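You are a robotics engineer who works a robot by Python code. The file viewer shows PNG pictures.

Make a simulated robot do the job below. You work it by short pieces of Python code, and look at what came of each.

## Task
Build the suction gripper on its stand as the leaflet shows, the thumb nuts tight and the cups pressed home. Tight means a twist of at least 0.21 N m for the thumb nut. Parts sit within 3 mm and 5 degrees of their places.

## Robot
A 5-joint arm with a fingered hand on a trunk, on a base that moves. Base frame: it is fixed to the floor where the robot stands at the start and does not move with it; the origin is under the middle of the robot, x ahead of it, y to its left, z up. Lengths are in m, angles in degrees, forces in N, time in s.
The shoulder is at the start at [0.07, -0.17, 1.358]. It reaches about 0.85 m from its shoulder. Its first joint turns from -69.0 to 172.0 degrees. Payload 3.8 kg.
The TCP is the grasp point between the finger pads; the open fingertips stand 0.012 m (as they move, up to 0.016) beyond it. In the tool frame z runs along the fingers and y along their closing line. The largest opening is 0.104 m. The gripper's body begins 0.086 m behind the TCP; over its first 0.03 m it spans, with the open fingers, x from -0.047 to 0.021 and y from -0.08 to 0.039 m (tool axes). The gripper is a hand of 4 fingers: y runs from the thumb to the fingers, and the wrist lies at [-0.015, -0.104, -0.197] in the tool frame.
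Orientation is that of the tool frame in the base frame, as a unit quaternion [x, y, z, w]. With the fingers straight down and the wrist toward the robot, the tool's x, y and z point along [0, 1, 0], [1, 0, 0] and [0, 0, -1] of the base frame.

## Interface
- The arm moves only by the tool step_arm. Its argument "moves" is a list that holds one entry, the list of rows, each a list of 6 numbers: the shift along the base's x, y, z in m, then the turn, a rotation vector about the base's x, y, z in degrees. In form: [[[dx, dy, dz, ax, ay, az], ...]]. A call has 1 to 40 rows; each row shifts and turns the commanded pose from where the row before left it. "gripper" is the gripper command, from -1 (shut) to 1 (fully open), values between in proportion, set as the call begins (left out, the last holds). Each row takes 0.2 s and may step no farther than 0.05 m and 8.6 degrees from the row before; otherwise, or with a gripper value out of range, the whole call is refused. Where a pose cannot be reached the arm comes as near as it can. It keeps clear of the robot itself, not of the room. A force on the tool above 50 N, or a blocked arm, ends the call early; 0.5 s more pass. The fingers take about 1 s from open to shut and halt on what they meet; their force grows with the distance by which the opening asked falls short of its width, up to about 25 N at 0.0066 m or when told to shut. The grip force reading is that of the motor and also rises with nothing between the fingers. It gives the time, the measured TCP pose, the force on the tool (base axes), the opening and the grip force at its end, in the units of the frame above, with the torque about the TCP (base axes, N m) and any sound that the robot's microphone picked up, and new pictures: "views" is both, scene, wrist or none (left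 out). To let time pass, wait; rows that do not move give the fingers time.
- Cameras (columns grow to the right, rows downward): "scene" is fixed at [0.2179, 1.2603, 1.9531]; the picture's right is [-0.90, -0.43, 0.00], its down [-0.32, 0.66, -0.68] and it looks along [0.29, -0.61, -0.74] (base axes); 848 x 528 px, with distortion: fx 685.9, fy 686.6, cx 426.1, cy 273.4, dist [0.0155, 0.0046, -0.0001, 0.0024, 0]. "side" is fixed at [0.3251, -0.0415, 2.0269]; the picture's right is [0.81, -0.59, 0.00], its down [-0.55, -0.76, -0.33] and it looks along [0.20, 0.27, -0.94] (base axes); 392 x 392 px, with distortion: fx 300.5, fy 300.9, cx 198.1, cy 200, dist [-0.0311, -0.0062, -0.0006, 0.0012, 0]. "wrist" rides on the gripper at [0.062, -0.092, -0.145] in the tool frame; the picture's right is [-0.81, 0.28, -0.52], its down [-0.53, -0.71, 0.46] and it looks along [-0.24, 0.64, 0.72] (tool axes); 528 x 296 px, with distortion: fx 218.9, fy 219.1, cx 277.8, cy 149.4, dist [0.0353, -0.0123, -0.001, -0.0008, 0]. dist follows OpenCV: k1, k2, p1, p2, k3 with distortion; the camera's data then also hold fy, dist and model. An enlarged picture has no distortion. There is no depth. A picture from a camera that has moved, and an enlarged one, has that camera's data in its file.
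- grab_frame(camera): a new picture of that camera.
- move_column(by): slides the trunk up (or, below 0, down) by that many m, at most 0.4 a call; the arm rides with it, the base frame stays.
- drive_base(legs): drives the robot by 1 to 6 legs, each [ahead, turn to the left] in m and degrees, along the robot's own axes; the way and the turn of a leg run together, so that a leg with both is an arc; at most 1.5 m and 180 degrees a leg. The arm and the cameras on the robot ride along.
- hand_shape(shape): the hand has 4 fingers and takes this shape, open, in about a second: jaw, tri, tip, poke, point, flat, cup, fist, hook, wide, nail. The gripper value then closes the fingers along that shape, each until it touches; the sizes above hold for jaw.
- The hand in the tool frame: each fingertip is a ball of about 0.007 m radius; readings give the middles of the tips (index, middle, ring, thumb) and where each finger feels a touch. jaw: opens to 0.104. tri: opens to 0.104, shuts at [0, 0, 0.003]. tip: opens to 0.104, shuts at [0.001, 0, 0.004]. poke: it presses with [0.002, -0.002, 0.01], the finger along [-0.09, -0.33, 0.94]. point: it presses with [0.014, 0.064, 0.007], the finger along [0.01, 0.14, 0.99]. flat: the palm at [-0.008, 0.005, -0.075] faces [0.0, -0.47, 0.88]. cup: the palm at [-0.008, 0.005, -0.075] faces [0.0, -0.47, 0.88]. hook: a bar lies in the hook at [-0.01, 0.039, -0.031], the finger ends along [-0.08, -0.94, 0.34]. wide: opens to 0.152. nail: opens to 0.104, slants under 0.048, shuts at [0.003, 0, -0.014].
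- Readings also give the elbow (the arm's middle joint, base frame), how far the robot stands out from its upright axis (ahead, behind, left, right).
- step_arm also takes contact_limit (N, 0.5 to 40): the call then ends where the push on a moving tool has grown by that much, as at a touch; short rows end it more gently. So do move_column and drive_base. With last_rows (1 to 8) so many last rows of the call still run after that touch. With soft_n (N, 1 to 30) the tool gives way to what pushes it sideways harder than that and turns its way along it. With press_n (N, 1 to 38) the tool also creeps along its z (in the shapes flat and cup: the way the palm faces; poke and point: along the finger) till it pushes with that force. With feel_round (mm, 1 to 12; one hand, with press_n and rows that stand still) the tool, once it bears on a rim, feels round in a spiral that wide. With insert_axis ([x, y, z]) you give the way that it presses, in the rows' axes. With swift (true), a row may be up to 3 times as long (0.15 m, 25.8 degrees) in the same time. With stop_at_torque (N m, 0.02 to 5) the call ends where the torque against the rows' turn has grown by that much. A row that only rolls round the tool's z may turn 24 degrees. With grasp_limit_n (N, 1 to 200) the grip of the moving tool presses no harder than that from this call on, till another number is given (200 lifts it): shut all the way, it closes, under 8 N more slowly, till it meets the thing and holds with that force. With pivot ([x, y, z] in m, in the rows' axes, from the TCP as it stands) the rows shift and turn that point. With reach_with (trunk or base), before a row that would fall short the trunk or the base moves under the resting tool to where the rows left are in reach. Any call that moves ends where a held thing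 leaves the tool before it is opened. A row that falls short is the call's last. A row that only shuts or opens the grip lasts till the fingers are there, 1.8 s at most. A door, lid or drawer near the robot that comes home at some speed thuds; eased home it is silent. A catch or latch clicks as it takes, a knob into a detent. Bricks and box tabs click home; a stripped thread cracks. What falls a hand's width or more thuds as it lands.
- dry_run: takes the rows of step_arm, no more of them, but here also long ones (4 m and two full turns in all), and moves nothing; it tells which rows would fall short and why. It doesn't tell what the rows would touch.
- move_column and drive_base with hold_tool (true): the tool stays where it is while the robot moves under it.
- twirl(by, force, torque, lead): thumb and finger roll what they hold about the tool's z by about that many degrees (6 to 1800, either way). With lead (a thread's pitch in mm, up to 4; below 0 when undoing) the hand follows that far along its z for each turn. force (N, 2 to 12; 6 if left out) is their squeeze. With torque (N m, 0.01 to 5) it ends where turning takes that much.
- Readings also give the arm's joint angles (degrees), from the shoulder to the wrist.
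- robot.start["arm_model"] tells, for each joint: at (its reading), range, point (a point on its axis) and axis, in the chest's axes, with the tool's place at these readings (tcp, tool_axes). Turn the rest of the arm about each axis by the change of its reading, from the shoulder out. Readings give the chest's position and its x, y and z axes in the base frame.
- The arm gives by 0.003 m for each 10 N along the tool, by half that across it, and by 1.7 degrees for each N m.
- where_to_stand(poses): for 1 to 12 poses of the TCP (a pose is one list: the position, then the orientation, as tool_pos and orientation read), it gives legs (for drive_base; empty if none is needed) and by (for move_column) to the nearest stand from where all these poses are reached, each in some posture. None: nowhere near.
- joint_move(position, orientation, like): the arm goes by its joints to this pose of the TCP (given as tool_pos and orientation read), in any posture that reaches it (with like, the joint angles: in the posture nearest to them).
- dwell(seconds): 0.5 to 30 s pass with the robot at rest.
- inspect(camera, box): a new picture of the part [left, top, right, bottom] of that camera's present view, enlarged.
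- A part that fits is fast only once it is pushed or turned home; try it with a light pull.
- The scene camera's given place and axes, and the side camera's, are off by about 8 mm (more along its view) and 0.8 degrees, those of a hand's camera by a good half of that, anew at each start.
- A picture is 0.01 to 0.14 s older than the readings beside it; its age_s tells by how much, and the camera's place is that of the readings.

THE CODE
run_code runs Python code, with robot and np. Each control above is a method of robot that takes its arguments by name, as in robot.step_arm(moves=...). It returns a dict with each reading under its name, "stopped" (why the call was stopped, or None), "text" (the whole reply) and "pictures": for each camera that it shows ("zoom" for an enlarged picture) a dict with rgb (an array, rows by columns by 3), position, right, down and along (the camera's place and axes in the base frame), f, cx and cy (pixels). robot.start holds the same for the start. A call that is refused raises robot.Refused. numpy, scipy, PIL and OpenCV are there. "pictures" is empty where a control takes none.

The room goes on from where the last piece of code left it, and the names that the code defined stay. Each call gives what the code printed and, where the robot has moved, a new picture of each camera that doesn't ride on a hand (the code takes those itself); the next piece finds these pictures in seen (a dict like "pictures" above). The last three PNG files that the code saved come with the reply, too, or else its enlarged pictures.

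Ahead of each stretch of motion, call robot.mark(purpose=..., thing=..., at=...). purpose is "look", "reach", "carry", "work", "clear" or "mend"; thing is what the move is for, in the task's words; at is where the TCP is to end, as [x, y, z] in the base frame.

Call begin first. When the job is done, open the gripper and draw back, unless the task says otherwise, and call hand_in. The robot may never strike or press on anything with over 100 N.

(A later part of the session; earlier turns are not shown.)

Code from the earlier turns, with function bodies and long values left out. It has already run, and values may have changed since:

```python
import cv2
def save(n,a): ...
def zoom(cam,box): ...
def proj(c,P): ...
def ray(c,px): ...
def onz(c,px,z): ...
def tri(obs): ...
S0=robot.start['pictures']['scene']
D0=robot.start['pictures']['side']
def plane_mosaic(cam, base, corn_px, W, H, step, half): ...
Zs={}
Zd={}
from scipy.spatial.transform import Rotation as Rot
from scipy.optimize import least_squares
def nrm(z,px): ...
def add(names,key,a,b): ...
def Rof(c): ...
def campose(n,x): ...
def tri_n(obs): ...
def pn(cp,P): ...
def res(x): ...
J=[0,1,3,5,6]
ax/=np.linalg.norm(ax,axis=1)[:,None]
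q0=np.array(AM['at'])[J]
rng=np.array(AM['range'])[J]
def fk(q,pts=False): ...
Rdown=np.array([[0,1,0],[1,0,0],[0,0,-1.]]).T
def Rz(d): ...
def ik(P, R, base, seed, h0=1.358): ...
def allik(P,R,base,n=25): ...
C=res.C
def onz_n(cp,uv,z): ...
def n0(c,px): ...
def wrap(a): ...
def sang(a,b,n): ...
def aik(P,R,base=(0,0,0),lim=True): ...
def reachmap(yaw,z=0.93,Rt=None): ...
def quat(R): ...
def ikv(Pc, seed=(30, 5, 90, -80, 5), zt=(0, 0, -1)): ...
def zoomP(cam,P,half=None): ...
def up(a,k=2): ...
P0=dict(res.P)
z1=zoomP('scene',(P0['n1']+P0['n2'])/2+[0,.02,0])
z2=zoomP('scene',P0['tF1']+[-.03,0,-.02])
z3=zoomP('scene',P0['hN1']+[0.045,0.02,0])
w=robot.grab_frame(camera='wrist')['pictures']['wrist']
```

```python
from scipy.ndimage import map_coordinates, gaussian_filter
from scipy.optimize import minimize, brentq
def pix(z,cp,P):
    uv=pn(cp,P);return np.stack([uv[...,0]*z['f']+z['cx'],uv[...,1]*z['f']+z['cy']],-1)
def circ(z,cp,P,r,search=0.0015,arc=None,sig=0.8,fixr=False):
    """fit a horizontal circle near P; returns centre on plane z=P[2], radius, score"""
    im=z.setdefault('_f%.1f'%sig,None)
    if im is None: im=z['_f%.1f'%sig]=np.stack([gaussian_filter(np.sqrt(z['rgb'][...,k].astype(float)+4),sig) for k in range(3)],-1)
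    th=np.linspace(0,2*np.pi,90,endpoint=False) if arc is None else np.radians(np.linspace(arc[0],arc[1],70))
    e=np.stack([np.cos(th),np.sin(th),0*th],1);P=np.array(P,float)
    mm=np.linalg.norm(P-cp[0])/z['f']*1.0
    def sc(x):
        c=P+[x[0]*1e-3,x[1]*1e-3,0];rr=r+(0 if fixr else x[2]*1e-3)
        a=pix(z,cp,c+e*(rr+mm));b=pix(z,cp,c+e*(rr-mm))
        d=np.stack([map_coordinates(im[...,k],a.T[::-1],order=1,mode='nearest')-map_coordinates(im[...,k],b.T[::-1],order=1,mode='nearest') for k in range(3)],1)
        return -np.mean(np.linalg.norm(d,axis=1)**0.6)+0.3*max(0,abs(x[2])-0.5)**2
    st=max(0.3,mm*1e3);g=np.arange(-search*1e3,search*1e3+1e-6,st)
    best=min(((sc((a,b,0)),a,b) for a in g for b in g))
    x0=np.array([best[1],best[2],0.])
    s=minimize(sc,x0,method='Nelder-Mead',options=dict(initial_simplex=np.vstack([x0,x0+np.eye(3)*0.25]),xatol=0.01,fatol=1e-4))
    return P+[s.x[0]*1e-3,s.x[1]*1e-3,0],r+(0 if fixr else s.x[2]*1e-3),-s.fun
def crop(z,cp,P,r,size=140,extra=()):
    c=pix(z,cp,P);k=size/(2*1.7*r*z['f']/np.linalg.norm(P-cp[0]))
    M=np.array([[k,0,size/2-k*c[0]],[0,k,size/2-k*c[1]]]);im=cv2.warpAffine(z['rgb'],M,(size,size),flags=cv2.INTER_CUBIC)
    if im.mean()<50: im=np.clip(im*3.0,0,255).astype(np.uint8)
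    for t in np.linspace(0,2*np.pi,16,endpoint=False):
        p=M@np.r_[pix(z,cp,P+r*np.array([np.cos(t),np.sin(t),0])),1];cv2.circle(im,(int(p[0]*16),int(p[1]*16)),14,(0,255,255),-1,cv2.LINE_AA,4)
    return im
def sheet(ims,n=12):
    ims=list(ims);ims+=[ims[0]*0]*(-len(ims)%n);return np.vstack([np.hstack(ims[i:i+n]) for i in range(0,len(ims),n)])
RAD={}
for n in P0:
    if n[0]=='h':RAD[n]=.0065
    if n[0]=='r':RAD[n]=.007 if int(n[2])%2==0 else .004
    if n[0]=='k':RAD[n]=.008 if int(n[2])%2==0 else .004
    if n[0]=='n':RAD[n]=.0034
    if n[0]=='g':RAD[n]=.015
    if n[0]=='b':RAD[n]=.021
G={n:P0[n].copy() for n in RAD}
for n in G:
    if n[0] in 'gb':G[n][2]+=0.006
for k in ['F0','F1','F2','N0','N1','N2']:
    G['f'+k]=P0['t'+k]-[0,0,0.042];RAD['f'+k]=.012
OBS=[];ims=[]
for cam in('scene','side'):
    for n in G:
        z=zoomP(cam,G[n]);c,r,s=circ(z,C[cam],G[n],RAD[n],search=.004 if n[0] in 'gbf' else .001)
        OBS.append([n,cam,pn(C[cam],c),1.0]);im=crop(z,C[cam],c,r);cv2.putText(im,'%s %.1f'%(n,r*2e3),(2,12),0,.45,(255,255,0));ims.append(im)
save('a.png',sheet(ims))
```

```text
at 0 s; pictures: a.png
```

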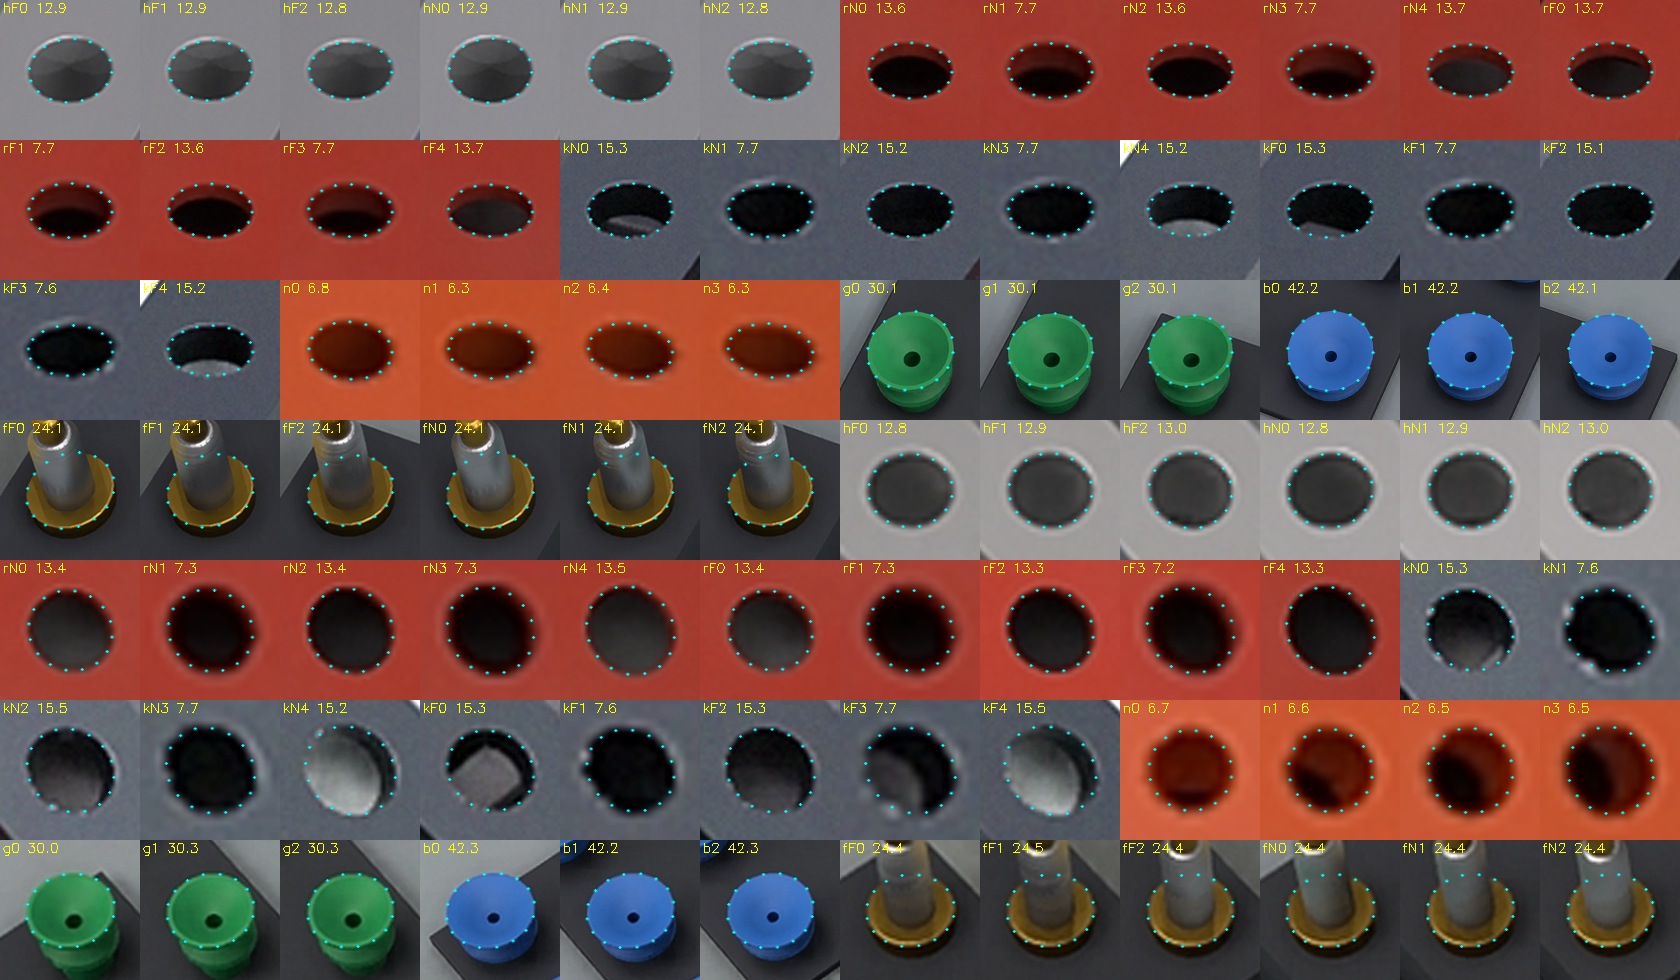

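```python
for n in G:
    if n[0]=='r':RAD[n]=.0068 if int(n[2])%2==0 else .00385
    if n[0]=='k':RAD[n]=.00765 if int(n[2])%2==0 else .00385
    if n[0]=='h':RAD[n]=.00645
SHOTS=[];XM=np.zeros(6);XC=s.x.copy() if hasattr(s,'x') and len(s.x)==12 else np.array([-0.0015,-0.0001,0.0031,0.0096,0.0115,0.0008,-0.0015,0.0006,-0.0027,0.0025,-0.0069,0.0041])
def adj(cp,x): return cp[0]+cp[1]@x[:3],cp[1]@Rot.from_rotvec(x[3:6]).as_matrix()
def wpose(w): return adj((w['position'],Rof(w)),XM)
def wgrab(): return robot.grab_frame(camera='wrist')['pictures']['wrist']
def wzoom(w,P,half=(44,25)):
    cp=wpose(w);q=(np.array(P)-cp[0])@cp[1]
    if q[2]<0.03:return None
    uv=q[:2]/q[2]
    if abs(uv[0])>1.4 or abs(uv[1])>.8:return None
    px=proj(w,w['position']+w['along']+uv[0]*w['right']+uv[1]*w['down'])
    if not(8<px[0]<520 and 8<px[1]<288):return None
    cx=np.clip(px[0],half[0],528-half[0]);cy=np.clip(px[1],half[1],296-half[1])
    return zoom('wrist',[round(cx-half[0]),round(cy-half[1]),round(cx+half[0]),round(cy+half[1])])
def wshot(names,search=0.003):
    w=wgrab();out=[];ims=[]
    for n in names:
        z=wzoom(w,G[n])
        if z is None:continue
        cp=wpose(z);c,r,sc=circ(z,cp,G[n],RAD[n],search=search)
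        im=crop(z,cp,c,r);cv2.putText(im,'%s %.1f %.1f'%(n,r*2e3,sc),(2,12),0,.45,(255,255,0));ims.append(im)
        out.append((n,pn(cp,c),c-G[n]))
    return w,out,ims
def commit(w,out,skip=()):
    SHOTS.append((w['position'].copy(),Rof(w)))
    for n,uv,_ in out:
        if n not in skip: OBS.append([n,len(SHOTS)-1,uv,1.0])
def BA(verbose=True):
    global XC,XM,C
    names=sorted({o[0] for o in OBS});ix={n:i for i,n in enumerate(names)};ns=len(SHOTS)
    cams=['scene','side']+list(range(ns))
    by={c:([ix[o[0]] for o in OBS if o[1]==c],np.array([o[2] for o in OBS if o[1]==c])) for c in cams}
    grp={}
    for n in names: grp.setdefault(n[0],[]).append(ix[n])
    sig={'scene':0.00012,'side':0.0002}
    def f(x):
        P=x[18+6*ns:].reshape(-1,3);out=[]
        for c in cams:
            cp=campose(c,x[:6] if c=='scene' else x[6:12]) if c in sig else adj(adj(SHOTS[c],x[18+6*c:24+6*c]),x[12:18])
            if len(by[c][0]): out.append(((pn(cp,P[by[c][0]])-by[c][1])/sig.get(c,0.0008)).ravel())
        f.n=[len(o) for o in out]
        for k,g in grp.items():
            if k in 'hrkngbf':out.append((P[g,2]-P[g,2].mean())/0.0003)
        out.append(x[:18]/np.array([.006,.006,.01,.009,.009,.009]*2+[.004,.004,.005,.006,.006,.006]))
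        out.append(x[18:18+6*ns]/np.tile([.0004]*3+[.0015]*3,ns))
        return np.concatenate(out)
    x0=np.r_[XC,XM,np.zeros(6*ns),np.concatenate([G[n] for n in names])]
    s=least_squares(f,x0,loss='soft_l1',f_scale=2,x_scale=1e-3)
    XC=s.x[:12];XM=s.x[12:18];C={'scene':campose('scene',XC[:6]),'side':campose('side',XC[6:])}
    P=s.x[18+6*ns:].reshape(-1,3);d=np.array([P[ix[n]]-G[n] for n in names])
    for n in names:G[n]=P[ix[n]]
    cov=np.linalg.inv(s.jac.T@s.jac);sd=np.sqrt(np.diag(cov))[18+6*ns:].reshape(-1,3)
    if verbose:
        e=np.split(s.fun[:sum(f.n)],np.cumsum(f.n)[:-1])
        print('rms',[round(float(np.sqrt(np.mean(k**2))),2) for k in e],'\nXC',XC,'\nXM',XM,'\nshift mean',d.mean(0),'sd',sd.mean(0));print('shots',s.x[18:18+6*ns].reshape(-1,6)*1e3)
BA()
w,out,ims=wshot(['rN2','rN3','rN4','rF3','rF4','kN4','kF4','n3'],0.006)
for o in out:print(o)
save('a.png',sheet(ims,8))
```

```text
rms [0.16, 0.17] 
XC [-0.0004  0.0011  0.0046  0.008   0.0121 -0.0011 -0.0004 -0.0005 -0.0053  0.0014 -0.0023  0.0024] 
XM [ 0. -0. -0. -0.  0. -0.] 
shift mean [-0.0038 -0.0024  0.0007] sd [0.0062 0.0063 0.0087]
shots []
('rN3', array([-0.6883, -0.507 ]), array([ 0.0017, -0.0088,  0.    ]))
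('rN4', array([-0.5324, -0.411 ]), array([ 0.0015, -0.0088,  0.    ]))
('rF3', array([-0.6501, -0.5905]), array([ 0.0014, -0.0088,  0.    ]))
('rF4', array([-0.5075, -0.4961]), array([ 0.0014, -0.0088,  0.    ]))
('kN4', array([-0.3368, -0.5296]), array([ 0.0001, -0.0086,  0.    ]))
('kF4', array([-0.2589, -0.5752]), array([-0.0007, -0.0084,  0.    ]))
('n3', array([-1.0983, -0.3789]), array([-0.0028,  0.0018,  0.    ]))
at 0 s; pictures: a.png
```

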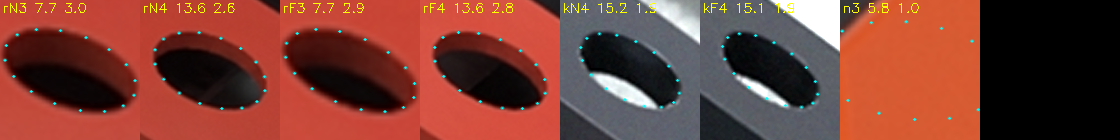

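```python
commit(w,out,skip=('n3',));BA()
def yaw_of(a,b): d=G[a]-G[b];return np.degrees(np.arctan2(-d[0],d[1]))
for n in G:print(n,G[n],end='; ')
print([yaw_of(k+'0',k+'4') for k in('rN','rF','kN','kF')],yaw_of('hN0','hN2'),yaw_of('hF0','hF2'))
def solve(P,base,h,seed=None):
    Pc=Rz(base[2]).T@(np.array(P,float)-[base[0],base[1],h])
    if seed is None:
        q=np.array((30,5,90,-80,5.))
        for t in (0.33,0.66): q=ikv(np.array([0.6,-0.17,-0.35])*(1-t)+t*Pc,q)[0]
    else:q=seed
    q,yaw,e,m=ikv(Pc,q);return q,wrap(yaw+base[2]),(m if e<1e-5 else -99),Pc
def heading_for(P,yaw,bxy,h):
    prev=None
    for th in np.arange(-20,110,5.):
        q,y,m,Pc=solve(P,(bxy[0],bxy[1],th),h)
        if m>0:
            if prev is not None and (prev[1]-yaw)*(y-yaw)<=0:
                t=prev[0]+5*(yaw-prev[1])/(y-prev[1]);q,y,m,Pc=solve(P,(bxy[0],bxy[1],t),h)
                return round(t,1),Pc.round(3),round(m),round((solve(P,(bxy[0],bxy[1],t),h+.01)[1]-y)/10,3)
            prev=(th,y)
        else: prev=None
for bxy in [(0,0),(0.06,0.02),(0.12,0.04),(0.1,0.12)]:
  for h in (1.30,1.358):
    print(bxy,h)
    for n in ['rN2','rF2','kN2','kF2','hN1','hF1']:print('   ',n,heading_for(G[n],3.5,bxy,h))
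qa=q0;qb=solve(G['rN2']+[0,0,.15],(0,0,25),1.358)[0];print(qb)
for t in np.linspace(0,1,11):
    p,R,L=fk(qa+(qb-qa)*t,True);print(p+[0,0,1.358],R[:,2],L[2]+[0,0,1.358],L[3]+[0,0,1.358])
```

```text
rms [0.15, 0.19, 0.22] 
XC [-0.0008  0.0005  0.0028  0.0079  0.0121  0.0001  0.0044  0.0014 -0.0086  0.001  -0.0022  0.0036] 
XM [-0.0022  0.0001 -0.0014  0.0007  0.0029 -0.001 ] 
shift mean [ 0.0038 -0.0036 -0.0036] sd [0.0042 0.0042 0.0049]
shots [[-0.0211  0.0014 -0.0091  0.0454  0.1759 -0.0607]]
hF0 [0.6776 0.5317 0.926 ]; hF1 [0.6853 0.4164 0.9261]; hF2 [0.6931 0.3007 0.926 ]; hN0 [0.5872 0.5258 0.926 ]; hN1 [0.5949 0.4103 0.9261]; hN2 [0.6027 0.2947 0.9259]; rN0 [0.6902 0.119  0.8629]; rN1 [0.694  0.0613 0.8629]; rN2 [0.6978 0.0035 0.8629]; rN3 [ 0.7016 -0.0541  0.863 ]; rN4 [ 0.7056 -0.1119  0.863 ]; rF0 [0.7431 0.1399 0.8629]; rF1 [0.7457 0.0819 0.8629]; rF2 [0.7482 0.0244 0.863 ]; rF3 [ 0.7507 -0.0334  0.8631]; rF4 [ 0.7533 -0.0912  0.863 ]; kN0 [0.8302 0.1089 0.8679]; kN1 [0.8315 0.0511 0.868 ]; kN2 [ 0.8329 -0.0069  0.8678]; kN3 [ 0.8342 -0.0645  0.868 ]; kN4 [ 0.8355 -0.1226  0.8678]; kF0 [0.8937 0.1033 0.8679]; kF1 [0.8973 0.0454 0.8678]; kF2 [ 0.9007 -0.0121  0.868 ]; kF3 [ 0.9043 -0.0701  0.8678]; kF4 [ 0.9074 -0.1276  0.8679]; n0 [0.566  0.158  0.8672]; n1 [0.5768 0.0735 0.8671]; n2 [0.5674 0.016  0.8672]; n3 [ 0.5764 -0.0465  0.8672]; g0 [0.579  0.8147 0.8792]; g1 [0.5838 0.7425 0.8793]; g2 [0.5887 0.6702 0.8792]; b0 [0.5068 0.8098 0.879 ]; b1 [0.5115 0.7377 0.8792]; b2 [0.5164 0.6653 0.8791]; fF0 [0.7443 0.8136 0.8741]; fF1 [0.7484 0.7534 0.874 ]; fF2 [0.7524 0.6932 0.8741]; fN0 [0.6842 0.8096 0.874 ]; fN1 [0.6881 0.7494 0.874 ]; fN2 [0.6922 0.6892 0.8741]; [np.float64(3.8220321099108747), np.float64(2.5464781433030907), np.float64(1.3129783189258637), np.float64(3.4073823284280302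)] 3.840308427915552 3.830245763635707
(0, 0) 1.3
    rN2 (np.float64(24.8), array([ 0.635, -0.29 , -0.437]), 36, np.float64(0.028))
    rF2 (np.float64(27.3), array([ 0.676, -0.321, -0.437]), 37, np.float64(0.027))
    kN2 None
    kF2 None
    hN1 (np.float64(78.3), array([ 0.522, -0.499, -0.374]), 22, np.float64(0.088))
    hF1 (np.float64(77.0), array([ 0.56 , -0.574, -0.374]), 36, np.float64(0.066))
(0, 0) 1.358
    rN2 (np.float64(26.8), array([ 0.624, -0.312, -0.495]), 37, np.float64(0.034))
    rF2 (np.float64(29.5), array([ 0.663, -0.347, -0.495]), 38, np.float64(0.038))
    kN2 None
    kF2 None
    hN1 (np.float64(80.6), array([ 0.502, -0.52 , -0.432]), 30, np.float64(0.138))
    hF1 (np.float64(79.4), array([ 0.536, -0.597, -0.432]), 46, np.float64(0.111))
(0.06, 0.02) 1.3
    rN2 (np.float64(23.2), array([ 0.58 , -0.267, -0.437]), 35, np.float64(0.031))
    rF2 (np.float64(25.3), array([ 0.624, -0.29 , -0.437]), 36, np.float64(0.029))
    kN2 (np.float64(18.8), array([ 0.723, -0.274, -0.432]), 32, np.float64(0.019))
    kF2 None
    hN1 (np.float64(79.7), array([ 0.479, -0.457, -0.374]), 13, np.float64(0.12))
    hF1 (np.float64(75.8), array([ 0.538, -0.509, -0.374]), 25, np.float64(0.079))
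(0.06, 0.02) 1.358
    rN2 (np.float64(25.6), array([ 0.568, -0.291, -0.495]), 37, np.float64(0.038))
    rF2 (np.float64(27.3), array([ 0.613, -0.312, -0.495]), 37, np.float64(0.036))
    kN2 (np.float64(21.1), array([ 0.711, -0.304, -0.49 ]), 20, np.float64(0.047))
    kF2 None
    hN1 (np.float64(81.8), array([ 0.462, -0.474, -0.432]), 22, np.float64(0.181))
    hF1 (np.float64(77.9), array([ 0.519, -0.528, -0.432]), 34, np.float64(0.122))
(0.12, 0.04) 1.3
    rN2 (np.float64(22.1), array([ 0.522, -0.251, -0.437]), 35, np.float64(0.036))
    rF2 (np.float64(23.8), array([ 0.568, -0.268, -0.437]), 36, np.float64(0.033))
    kN2 (np.float64(15.6), array([ 0.674, -0.237, -0.432]), 30, np.float64(0.014))
    kF2 None
    hN1 None
    hF1 (np.float64(76.4), array([ 0.499, -0.461, -0.374]), 16, np.float64(0.104))
(0.12, 0.04) 1.358
    rN2 (np.float64(25.2), array([ 0.507, -0.279, -0.495]), 38, np.float64(0.045))
    rF2 (np.float64(26.3), array([ 0.556, -0.293, -0.495]), 38, np.float64(0.041))
    kN2 (np.float64(16.8), array([ 0.669, -0.251, -0.49 ]), 31, np.float64(0.018))
    kF2 None
    hN1 None
    hF1 (np.float64(78.9), array([ 0.478, -0.482, -0.432]), 25, np.float64(0.16))
(0.1, 0.12) 1.3
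    rN2 (np.float64(3.8), array([ 0.589, -0.156, -0.437]), 23, np.float64(0.0))
    rF2 (np.float64(7.4), array([ 0.63 , -0.179, -0.437]), 25, np.float64(0.005))
    kN2 (np.float64(-0.2), array([ 0.733, -0.124, -0.432]), 21, np.float64(-0.005))
    kF2 None
    hN1 (np.float64(73.4), array([ 0.419, -0.392, -0.374]), 7, np.float64(0.163))
    hF1 (np.float64(67.1), array([ 0.501, -0.424, -0.374]), 17, np.float64(0.098))
(0.1, 0.12) 1.358
    rN2 (np.float64(3.9), array([ 0.589, -0.156, -0.495]), 23, np.float64(0.001))
    rF2 (np.float64(7.9), array([ 0.629, -0.184, -0.495]), 26, np.float64(0.006))
    kN2 None
    kF2 None
    hN1 (np.float64(76.5), array([ 0.398, -0.414, -0.432]), 18, np.float64(0.254))
    hF1 (np.float64(70.1), array([ 0.478, -0.449, -0.432]), 26, np.float64(0.148))
[ 32.3976  14.1248  86.9199 -84.8312  20.043 ]
[ 0.4979 -0.3299  1.0286] [ 0.0001 -0.0001 -1.    ] [ 0.2811 -0.4072  1.4803] [ 0.3934 -0.3449  1.2258]
[ 0.5361 -0.4025  1.0808] [ 0.2272 -0.0991 -0.9688] [ 0.2218 -0.4528  1.4707] [ 0.3886 -0.3894  1.2485]
[ 0.5486 -0.4747  1.1224] [ 0.3734 -0.2225 -0.9006] [ 0.166  -0.4857  1.4404] [ 0.3778 -0.4272  1.2588]
[ 0.5416 -0.5384  1.1442] [ 0.4303 -0.3434 -0.8348] [ 0.1209 -0.5045  1.3922] [ 0.3665 -0.4556  1.2561]
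[ 0.5254 -0.5852  1.1419] [ 0.4121 -0.4333 -0.8015] [ 0.0921 -0.5083  1.3316] [ 0.3603 -0.4722  1.2421]
[ 0.5114 -0.6078  1.1174] [ 0.347  -0.4696 -0.8118] [ 0.0831 -0.497   1.2654] [ 0.3638 -0.4751  1.2204]
[ 0.5091 -0.6014  1.0783] [ 0.2643 -0.4426 -0.8569] [ 0.0947 -0.471   1.2015] [ 0.3796 -0.4628  1.197 ]
[ 0.5236 -0.5637  1.0365] [ 0.1842 -0.3582 -0.9153] [ 0.1248 -0.4315  1.1474] [ 0.4082 -0.4348  1.1783]
[ 0.5542 -0.4961  1.005 ] [ 0.1144 -0.2367 -0.9648] [ 0.1688 -0.3803  1.1094] [ 0.4469 -0.3914  1.171 ]
[ 0.5944 -0.4031  0.995 ] [ 0.0536 -0.1074 -0.9928] [ 0.2201 -0.3196  1.0917] [ 0.4907 -0.3335  1.1805]
[ 0.6339 -0.2918  1.0129] [ 0.  0. -1.] [ 0.2713 -0.2522  1.096 ] [ 0.5323 -0.2631  1.2101]
at 0 s; pictures: none, as the robot has not moved
```

```python
ST={};LOG=[]
def upd(r,show=True):
    ST.update({k:v for k,v in r.items() if k not in('pictures',)});LOG.append({k:v for k,v in r.items() if k not in('pictures',)})
    ST['P']=np.array(r['tool_pos'],float);ST['R']=Rot.from_quat(r['orientation']).as_matrix()
    ST['q']=np.array(r['joint angles'],float)[J]
    cp=np.array(r['chest position']);ca=np.array(r['chest axes'])
    ST['base']=(cp[0],cp[1],np.degrees(np.arctan2(ca[0][1],ca[0][0])));ST['h']=cp[2]
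    ST['yaw']=np.degrees(np.arctan2(ST['R'][1,1],ST['R'][0,1]))
    if show:
        print('t',r['t'],'P',ST['P'],'yaw %.2f'%ST['yaw'],'tilt',np.degrees(ST['R'][:2,2]).round(2),'F',r['ft_force'],'T',r['ft_torque'],'w',r['gripper_width'],'gf',r['finger_force'],'stop',r['stopped'])
        known=('t:','tool_pos','orientation','ft_','gripper_width','finger_force','shape','fingertips:','joint angles','elbow','trunk travel','robot x','stands out','chest ')
        ex=[l for l in r['text'].split('\n') if l and not l.startswith(known)]
        if ex:print('   ',' | '.join(ex))
    return r
upd(robot.start)
Pg=G['rN2'].copy()
print(heading_for(Pg,3.82,(0,0),1.358))
robot.mark(purpose='reach',thing='red gasket (near one)',at=(Pg+[0,0,0.004]).tolist())
r=upd(robot.drive_base(legs=[[0,26.6]]));print(r['text'])
```

```text
t 0.0 P [ 0.4982 -0.3297  1.0268] yaw 0.00 tilt [ 0.08 -0.08] F [0.1, -0.9, -0.6] T [0.01, -0.04, -0.02] w 0.1037 gf 0.0 stop None
(np.float64(26.4), array([ 0.626, -0.308, -0.495]), 36, np.float64(0.033))
t 1.9 P [ 0.5927 -0.0748  1.0288] yaw 26.24 tilt [0. 0.] F [0.1, 0.0, 0.6] T [0.03, 0.02, 0.0] w 0.1037 gf 0.0 stop None
t: 1.9
tool_pos: [0.5927, -0.0748, 1.0288]
orientation: [0.528, 0.849, 0.0, 0.0]
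ft_force: [0.1, 0.0, 0.6]
ft_torque: [0.03, 0.02, 0.0]
gripper_width: 0.1037
finger_force: 0.0
shape: jaw
fingertips: [[0.0057, 0.0579, 0.0025], [-0.0114, 0.0594, 0.0044], [-0.0282, 0.059, 0.0], [0.0007, -0.0583, 0.0017]]
joint angles: [-53.1, 135.6, 0.0, 114.1, 0.0, -24.1, 135.7]
elbow: [0.4349, -0.2361, 1.4808]
trunk travel left (down, up): [-0.81, 0.13]
robot x, y, heading: [0.0003, 0.0016, 26.3]
stands out: [0.574, 0.272, 0.309, 0.483]
chest position: [0.0, 0.0004, 1.3578]
chest axes: [[0.8958, 0.4444, 0.0001], [-0.4444, 0.8958, 0.0006], [0.0001, -0.0006, 1.0]]
at 2 s; pictures: scene, side
```

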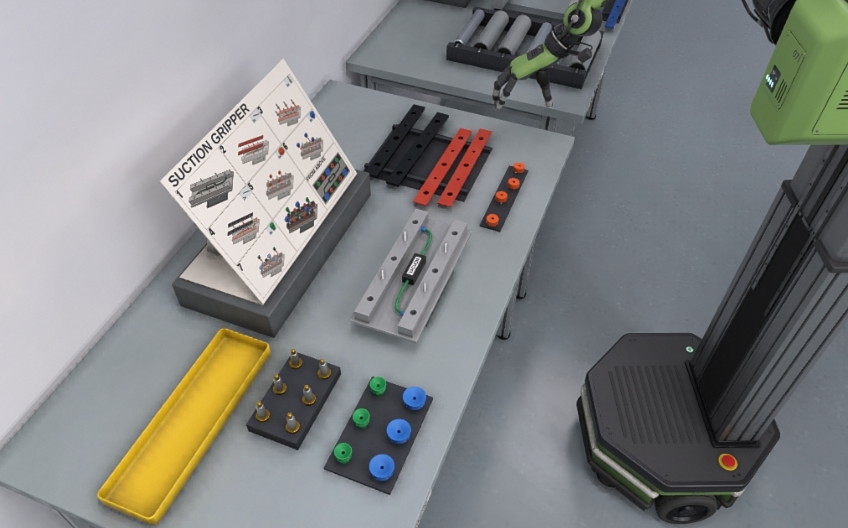

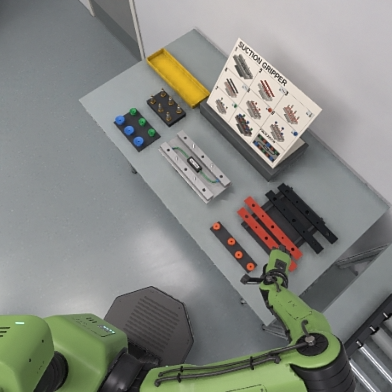

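```python
import inspect as _i
w,out,ims=wshot([n for n in G if n[0] in 'rknh'],0.004)
for o in out:print(o[0],o[2],end='; ')
save('a.png',sheet(ims,8));save('b.png',up(w['rgb'],2))
p,R=fk(ST['q']);print(Rz(ST['base'][2])@p+[ST['base'][0],ST['base'][1],ST['h']],ST['base'])
```

```text
rN0 [0.0027 0.0005 0.    ]; rN1 [0.0028 0.0001 0.    ]; rN2 [ 0.0028 -0.0002  0.    ]; rN3 [ 0.0029 -0.0006  0.    ]; rN4 [ 0.0028 -0.0009  0.    ]; rF0 [0.0027 0.0004 0.    ]; rF1 [0.0029 0.0004 0.    ]; rF2 [ 0.0029 -0.0002  0.    ]; rF3 [ 0.003  -0.0005  0.    ]; rF4 [ 0.003  -0.0007  0.    ]; kN0 [0.0026 0.0002 0.    ]; kN1 [ 0.0027 -0.0001  0.    ]; kN2 [0.0029 0.     0.    ]; kN3 [0.0018 0.0042 0.    ]; kN4 [ 0.0011 -0.0016  0.    ]; kF0 [0.003  0.0003 0.    ]; kF1 [0.0027 0.0004 0.    ]; kF2 [ 0.0028 -0.      0.    ]; kF3 [-0.002  -0.0049  0.    ]; kF4 [ 0.0026 -0.0032  0.    ]; n0 [0.0022 0.0007 0.    ]; n1 [0.0022 0.0003 0.    ]; n2 [ 0.0023 -0.0003  0.    ]; n3 [ 0.0025 -0.0006  0.    ]; [ 0.5926 -0.0738  1.0279] (np.float64(0.0), np.float64(0.0004), np.float64(26.385682149190636))
at 2 s; pictures: a.png, b.png
```

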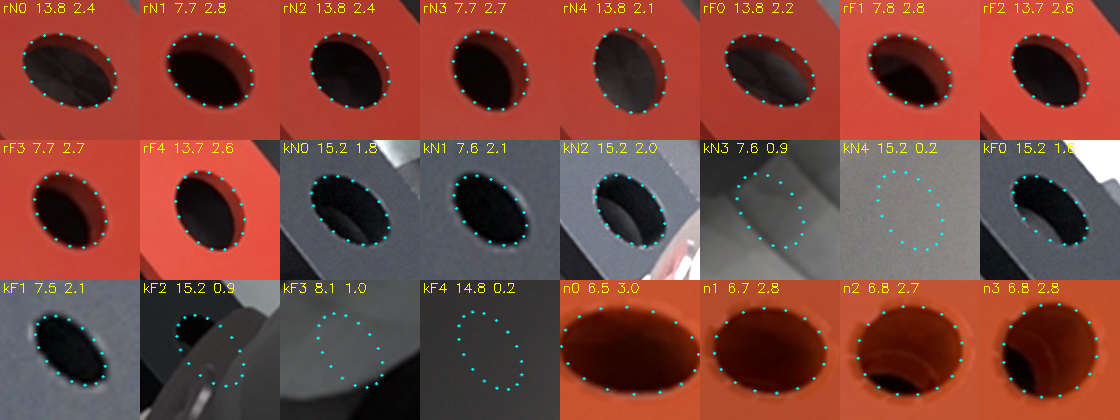

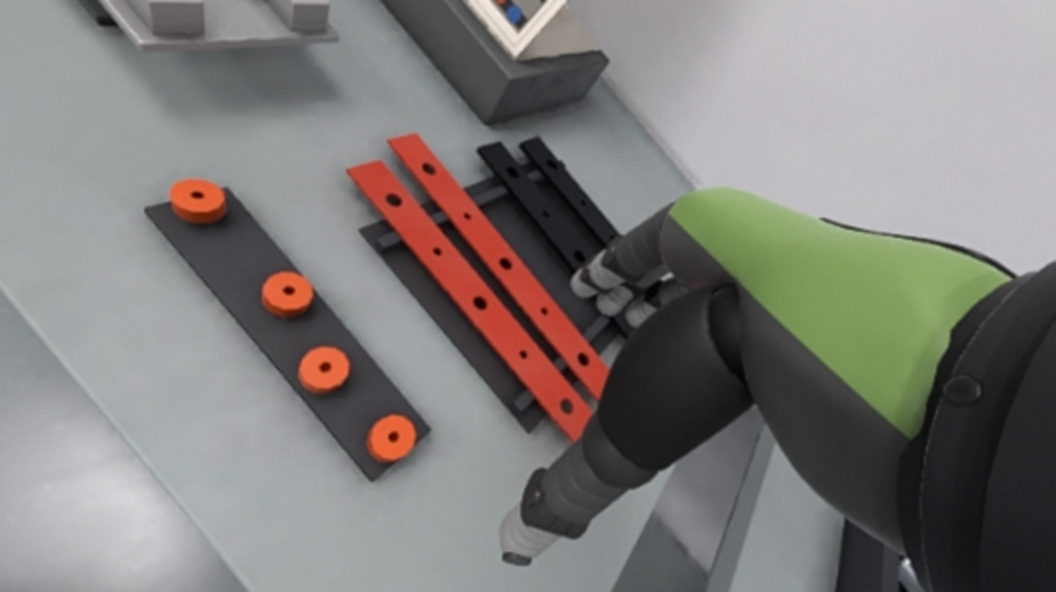

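```python
DIST=[]
def BA(verbose=True):
    global XC,XM,C,XS
    names=sorted({o[0] for o in OBS});ix={n:i for i,n in enumerate(names)};ns=len(SHOTS)
    cams=['scene','side']+list(range(ns))
    by={c:([ix[o[0]] for o in OBS if o[1]==c],np.array([o[2] for o in OBS if o[1]==c])) for c in cams}
    grp={}
    for n in names: grp.setdefault(n[0],[]).append(ix[n])
    sig={'scene':0.00008,'side':0.00012}
    def f(x):
        P=x[18+6*ns:].reshape(-1,3);out=[]
        for c in cams:
            cp=campose(c,x[:6] if c=='scene' else x[6:12]) if c in sig else adj(adj(SHOTS[c],x[18+6*c:24+6*c]),x[12:18])
            if len(by[c][0]): out.append(((pn(cp,P[by[c][0]])-by[c][1])/sig.get(c,0.0005)).ravel())
        f.n=[len(o) for o in out]
        for k,g in grp.items():
            if k in 'hrkngbf':out.append((P[g,2]-P[g,2].mean())/0.0002)
        out.append(np.array([(np.linalg.norm(P[ix[a]]-P[ix[b]])-d)/0.0002 for a,b,d in DIST]))
        out.append(x[:18]/np.array([.006,.006,.01,.009,.009,.009]*2+[.004,.004,.005,.006,.006,.006]))
        out.append(x[18:18+6*ns]/np.tile([.0007]*3+[.002]*3,ns))
        return np.concatenate(out)
    x0=np.r_[XC,XM,np.zeros(6*ns),np.concatenate([G[n] for n in names])]
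    s=least_squares(f,x0,loss='soft_l1',f_scale=2,x_scale=1e-3,max_nfev=25)
    XC=s.x[:12];XM=s.x[12:18];XS=s.x[18:18+6*ns].reshape(-1,6);C={'scene':campose('scene',XC[:6]),'side':campose('side',XC[6:])}
    P=s.x[18+6*ns:].reshape(-1,3);d=np.array([P[ix[n]]-G[n] for n in names])
    for n in names:G[n]=P[ix[n]]
    cov=np.linalg.inv(s.jac.T@s.jac);sd=np.sqrt(np.diag(cov))
    if verbose:
        e=np.split(s.fun[:sum(f.n)],np.cumsum(f.n)[:-1])
        print('rms',[round(float(np.sqrt(np.mean(k**2))),2) for k in e],'\nXC',XC,'\nXM',XM,'+-',sd[12:18],'\nshift mean',d.mean(0),'sd',sd[18+6*ns:].reshape(-1,3).mean(0));print('shots',(XS*1e3).round(1))
        print('pitch',[round(np.linalg.norm(G[a]-G[b])*1e3,2) for a,b in[('hN0','hN2'),('hN1','hF1'),('fN0','fN2'),('g0','g2')]])
commit(w,out,skip=('kN3','kN4','kF2','kF3','kF4','n0'));BA()
Pg=G['rN2'].copy();print(Pg)
Pa=Pg+[0,0,0.13]
q,yaw,m,Pc=solve(Pa,ST['base'],ST['h']);print(q,yaw,m)
def q7(q):return [q[0],q[1],0,q[2],0,q[3],q[4]]
try:
    r=upd(robot.joint_move(position=Pa.tolist(),orientation=quat(Rz(yaw)@Rdown),like=[float(v) for v in q7(q)]));print(r['joint angles'],r['chest position'])
except robot.Refused as e: print('refused',e)
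```

```text
rms [0.24, 0.33, 0.28, 0.34] 
XC [-0.0023  0.0003  0.0021  0.008   0.0127 -0.0001  0.0037 -0.0007 -0.0082  0.0013 -0.0017  0.0034] 
XM [-0.0063 -0.0013 -0.0024  0.0017  0.0062  0.0004] +- [0.003  0.0027 0.0038 0.0024 0.0026 0.0027] 
shift mean [-0.0003  0.0021  0.0017] sd [0.0038 0.0034 0.0046]
shots [[ 0.2 -0.3 -0.   0.2  0.3  0.5]
 [-0.3  0.3 -0.  -0.   0.4 -0.5]]
pitch [np.float64(231.3), np.float64(90.4), np.float64(120.5), np.float64(144.62)]
[0.6975 0.0058 0.8646]
[ 30.3276  15.4112  86.165  -82.5636  22.4258] 0.2180233777976639 32.43639559868201
t 6.9 P [0.6972 0.0054 0.994 ] yaw 0.32 tilt [-0.08 -0.08] F [0.0, 0.0, 0.0] T [-0.02, 0.01, -0.01] w 0.1037 gf 0.0 stop None
[30.3, 15.4, 0.0, 86.3, 0.0, -82.6, 22.4] [-0.0001, 0.0009, 1.3578]
at 7 s; pictures: scene, side
```

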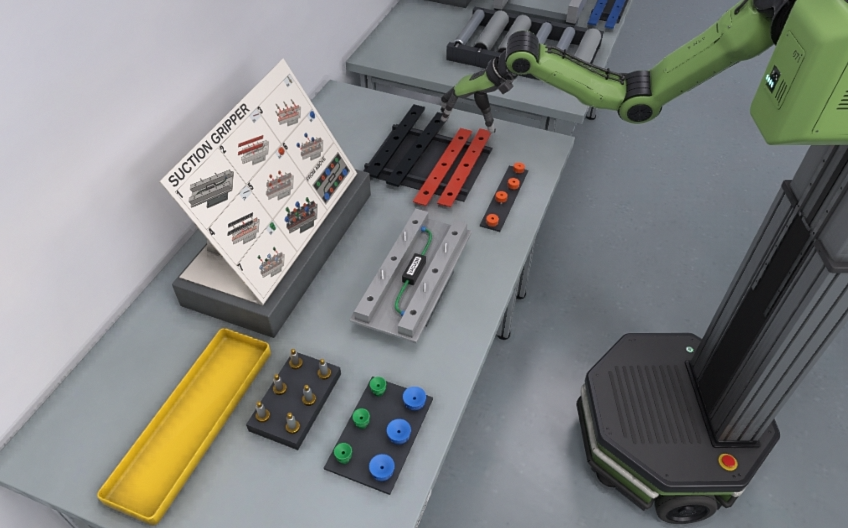

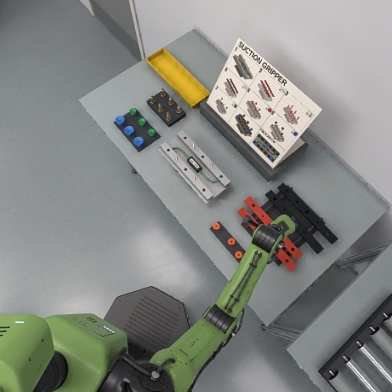

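```python
r=upd(robot.hand_shape(shape='tri'));print(r['fingertips'])
w,out,ims=wshot([n for n in G if n[0] in 'rknh'],0.004)
for o in out:print(o[0],o[2],end='; ')
save('a.png',sheet(ims,8))
def tips(): return ST['P']+np.array(ST['fingertips'])@ST['R'].T
def tipcrop(z,cp,T,rad=0.007,size=400,k=2.6):
    c=pix(z,cp,T);rp=rad*z['f']/np.linalg.norm(T-cp[0]);s=size/(2*k*rp)
    M=np.array([[s,0,size/2-s*c[0]],[0,s,size/2-s*c[1]]]);im=cv2.warpAffine(z['rgb'],M,(size,size),flags=cv2.INTER_CUBIC)
    d=(T-cp[0]);d/=np.linalg.norm(d);e1=np.cross(d,[0,0,1.]);e1/=np.linalg.norm(e1);e2=np.cross(d,e1)
    for t in np.linspace(0,2*np.pi,24,endpoint=False):
        p=M@np.r_[pix(z,cp,T+rad*(e1*np.cos(t)+e2*np.sin(t))),1];cv2.circle(im,(int(p[0]*16),int(p[1]*16)),20,(0,255,255),-1,cv2.LINE_AA,4)
    return im
def showtips(cams=('wrist','scene'),idx=(0,1,3)):
    ims=[];w=wgrab()
    for cam in cams:
        for i in idx:
            T=tips()[i]
            z=wzoom(w,T) if cam=='wrist' else zoomP(cam,T)
            ims.append(tipcrop(z,wpose(z) if cam=='wrist' else C[cam],T) if z is not None else np.zeros((400,400,3),np.uint8))
    return sheet(ims,len(idx))
save('b.png',showtips(('wrist','scene','side')));save('c.png',up(w['rgb'],2))
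```

```text
t 7.8 P [0.6974 0.0055 0.9943] yaw 0.32 tilt [-0.08 -0.08] F [-0.6, -0.2, 0.2] T [-0.02, -0.01, -0.01] w 0.1023 gf 0.0 stop None
[[0.0084, 0.0583, 0.0031], [-0.0096, 0.0585, 0.0034], [-0.0254, -0.007, -0.052], [-0.0001, -0.0602, 0.0022]]
rN0 [-0.0028 -0.002   0.    ]; rN1 [-0.0028 -0.0019  0.    ]; rN2 [-0.0028 -0.0017  0.    ]; rN3 [ 0.0053 -0.0025  0.    ]; rN4 [-0.0028 -0.0016  0.    ]; rF0 [-0.0029 -0.0021  0.    ]; rF1 [-0.0028 -0.0018  0.    ]; rF2 [-0.0028 -0.0018  0.    ]; rF3 [-0.0029 -0.0016  0.    ]; rF4 [0.0026 0.0041 0.    ]; kN0 [-0.0032 -0.0021  0.    ]; kN1 [-0.0032 -0.0018  0.    ]; kN2 [-0.0031 -0.0016  0.    ]; kN3 [-0.0033 -0.0015  0.    ]; kN4 [0.0004 0.0012 0.    ]; kF0 [-0.0035 -0.002   0.    ]; kF1 [-0.0035 -0.0017  0.    ]; kF2 [-0.0037 -0.0016  0.    ]; kF3 [-0.0038 -0.0012  0.    ]; kF4 [-0.0035 -0.0008  0.    ];
at 8 s; pictures: scene, side, a.png, b.png, c.png
```

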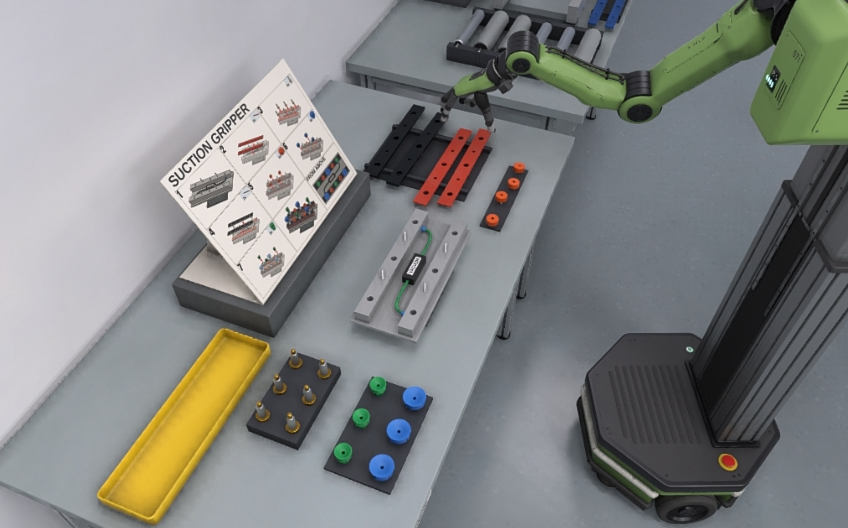

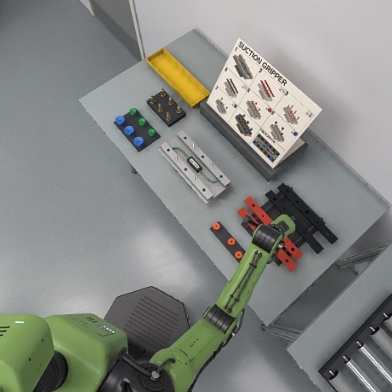

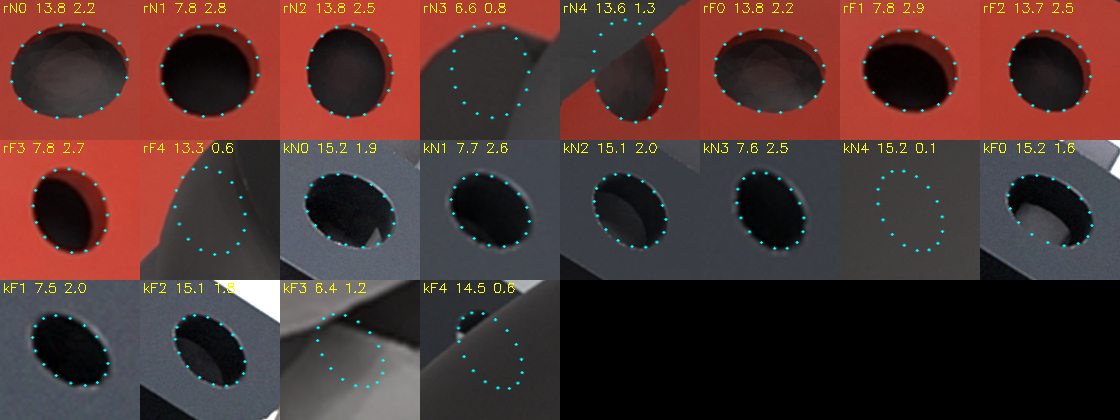

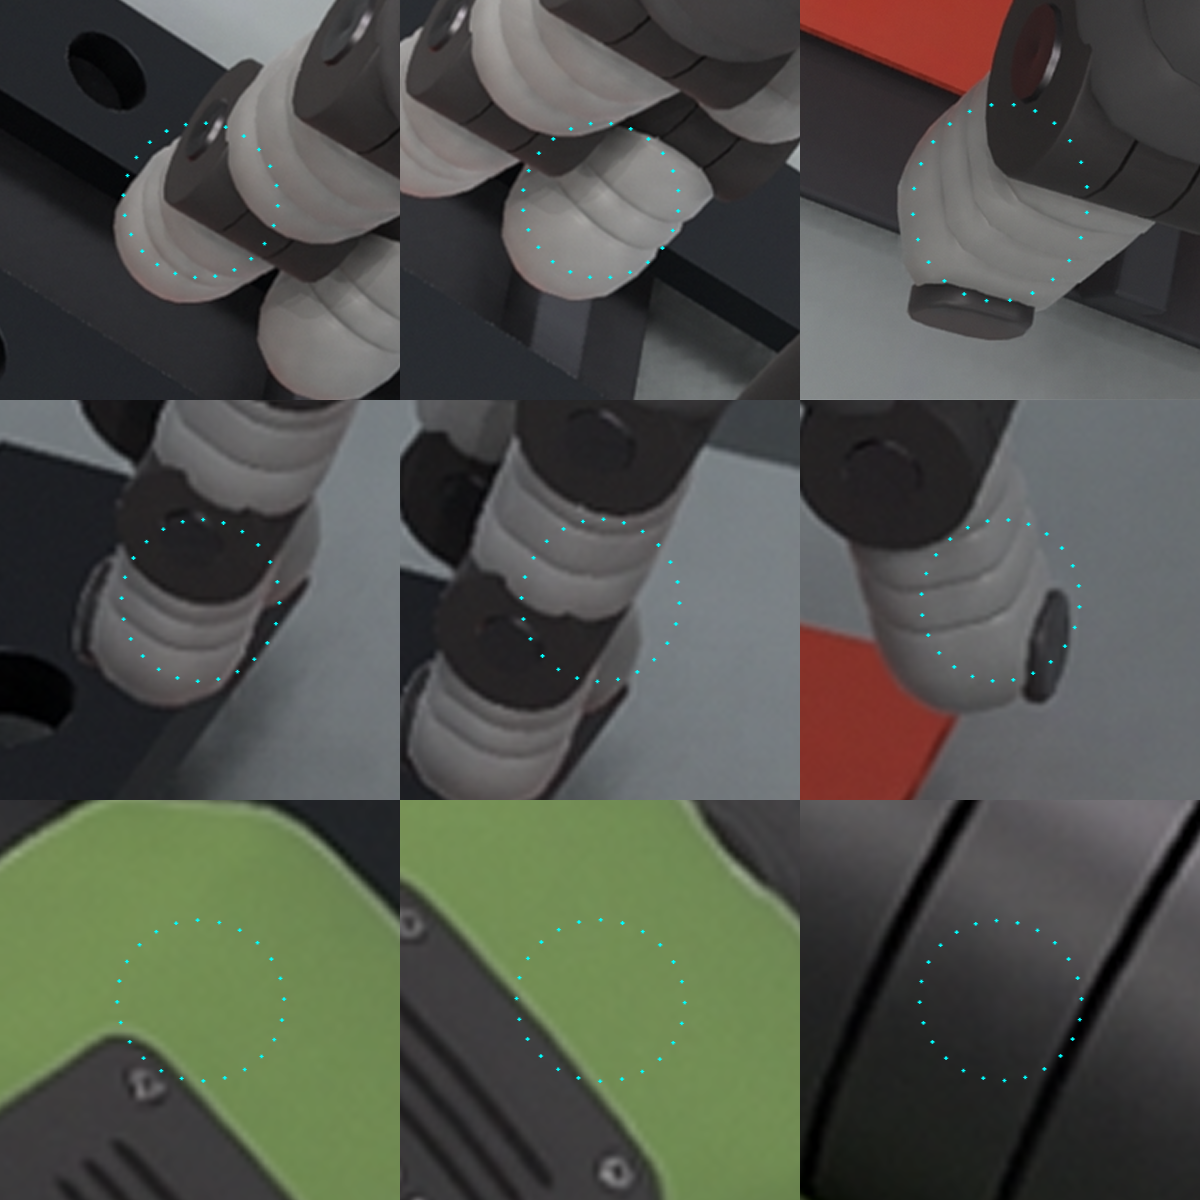

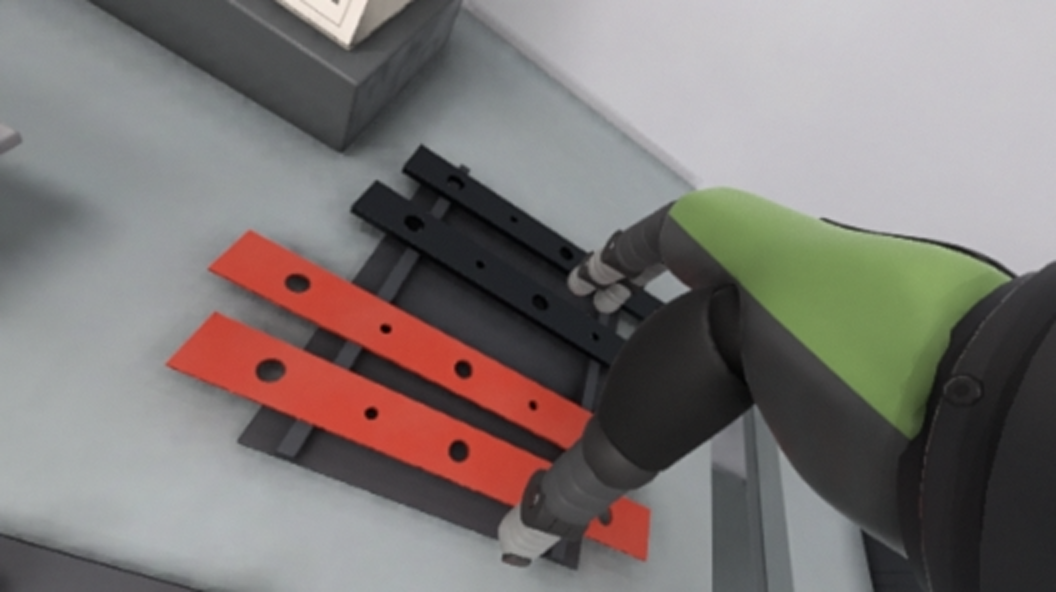

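```python
TIPS=[]
def tipobs(si,cam,i,off,size=400,k=2.6,rad=.007):
    T=tips()[i];cp=adj(SHOTS[si],XM) if cam=='wrist' else C[cam]
    sc=(2*k*rad/np.linalg.norm(T-cp[0]))/size
    TIPS.append((si,cam,(T-SHOTS[si][0])@SHOTS[si][1],pn(cp,T)+np.array(off)*sc,0.0004/np.linalg.norm(T-cp[0])))
def BA(verbose=True):
    global XC,XM,C,XS
    names=sorted({o[0] for o in OBS});ix={n:i for i,n in enumerate(names)};ns=len(SHOTS)
    cams=['scene','side']+list(range(ns))
    by={c:([ix[o[0]] for o in OBS if o[1]==c],np.array([o[2] for o in OBS if o[1]==c])) for c in cams}
    grp={}
    for n in names: grp.setdefault(n[0],[]).append(ix[n])
    sig={'scene':0.00006,'side':0.0001}
    def f(x):
        P=x[18+6*ns:].reshape(-1,3);out=[];cps={};sh={}
        for c in cams:
            if c in sig: cp=campose(c,x[:6] if c=='scene' else x[6:12])
            else: sh[c]=adj(SHOTS[c],x[18+6*c:24+6*c]);cp=adj(sh[c],x[12:18])
            cps[c]=cp
            if len(by[c][0]): out.append(((pn(cp,P[by[c][0]])-by[c][1])/sig.get(c,0.0004)).ravel())
        out.append(np.concatenate([(pn(cps[si if cam=='wrist' else cam],sh[si][0]+sh[si][1]@t)-uv)/sg for si,cam,t,uv,sg in TIPS]))
        f.n=[len(o) for o in out]
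        for k,g in grp.items():
            if k in 'hrkngbf':out.append((P[g,2]-P[g,2].mean())/0.0002)
        out.append(np.array([(np.linalg.norm(P[ix[a]]-P[ix[b]])-d)/0.0002 for a,b,d in DIST]))
        out.append(x[:18]/np.array([.006,.006,.01,.009,.009,.009]*2+[.004,.004,.005,.006,.006,.006]))
        out.append(x[18:18+6*ns]/np.tile([.0007]*3+[.002]*3,ns))
        return np.concatenate(out)
    x0=np.r_[XC,XM,np.zeros(6*ns),np.concatenate([G[n] for n in names])]
    s=least_squares(f,x0,loss='soft_l1',f_scale=2,x_scale=1e-3,max_nfev=25)
    XC=s.x[:12];XM=s.x[12:18];XS=s.x[18:18+6*ns].reshape(-1,6);C={'scene':campose('scene',XC[:6]),'side':campose('side',XC[6:])}
    P=s.x[18+6*ns:].reshape(-1,3);d=np.array([P[ix[n]]-G[n] for n in names])
    for n in names:G[n]=P[ix[n]]
    cov=np.linalg.inv(s.jac.T@s.jac);sd=np.sqrt(np.diag(cov))
    if verbose:
        e=np.split(s.fun[:sum(f.n)],np.cumsum(f.n)[:-1])
        print('rms',[round(float(np.sqrt(np.mean(k**2))),2) for k in e],'\nXC',XC,'\nXM',XM,'+-',sd[12:18],'\nshift mean',d.mean(0),'sd',sd[18+6*ns:].reshape(-1,3).mean(0));print('shots',(XS*1e3).round(1))
        print('pitch',[round(np.linalg.norm(G[a]-G[b])*1e3,2) for a,b in[('hN0','hN2'),('hN1','hF1'),('fN0','fN2'),('g0','g2')]])
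commit(w,out,skip=('rN3','rN4','rF4','kN4','kF3','kF4'))
tipobs(2,'wrist',0,(-12,29));tipobs(2,'wrist',1,(-25,27));tipobs(2,'scene',0,(-33,33));tipobs(2,'scene',3,(-38,33))
BA();print(G['rN2'],G['rF2'],G['hN1'],G['hF1'])
save('b.png',showtips())
```

```text
rms [0.27, 0.45, 0.31, 0.39, 0.28, 0.73] 
XC [ 0.0006 -0.0031  0.003   0.008   0.0127  0.0005  0.0029 -0.0008 -0.0095  0.0014 -0.0017  0.004 ] 
XM [-0.0053 -0.0036 -0.0061  0.0023  0.0067 -0.0001] +- [0.0005 0.0005 0.0007 0.0018 0.0018 0.0019] 
shift mean [-0.0023 -0.0006  0.005 ] sd [0.0012 0.0013 0.0009]
shots [[ 0.1 -0.  -0.2 -0.6 -0.2  0.1]
 [-0.4  0.9 -0.1 -0.5  0.  -0.7]
 [-0.1 -1.   0.1  1.1  0.1  0.5]]
pitch [np.float64(230.55), np.float64(90.1), np.float64(120.11), np.float64(144.15)]
[0.6954 0.0061 0.8697] [0.7455 0.0269 0.8697] [0.5928 0.411  0.9326] [0.6827 0.4171 0.9326]
at 8 s; pictures: b.png
```

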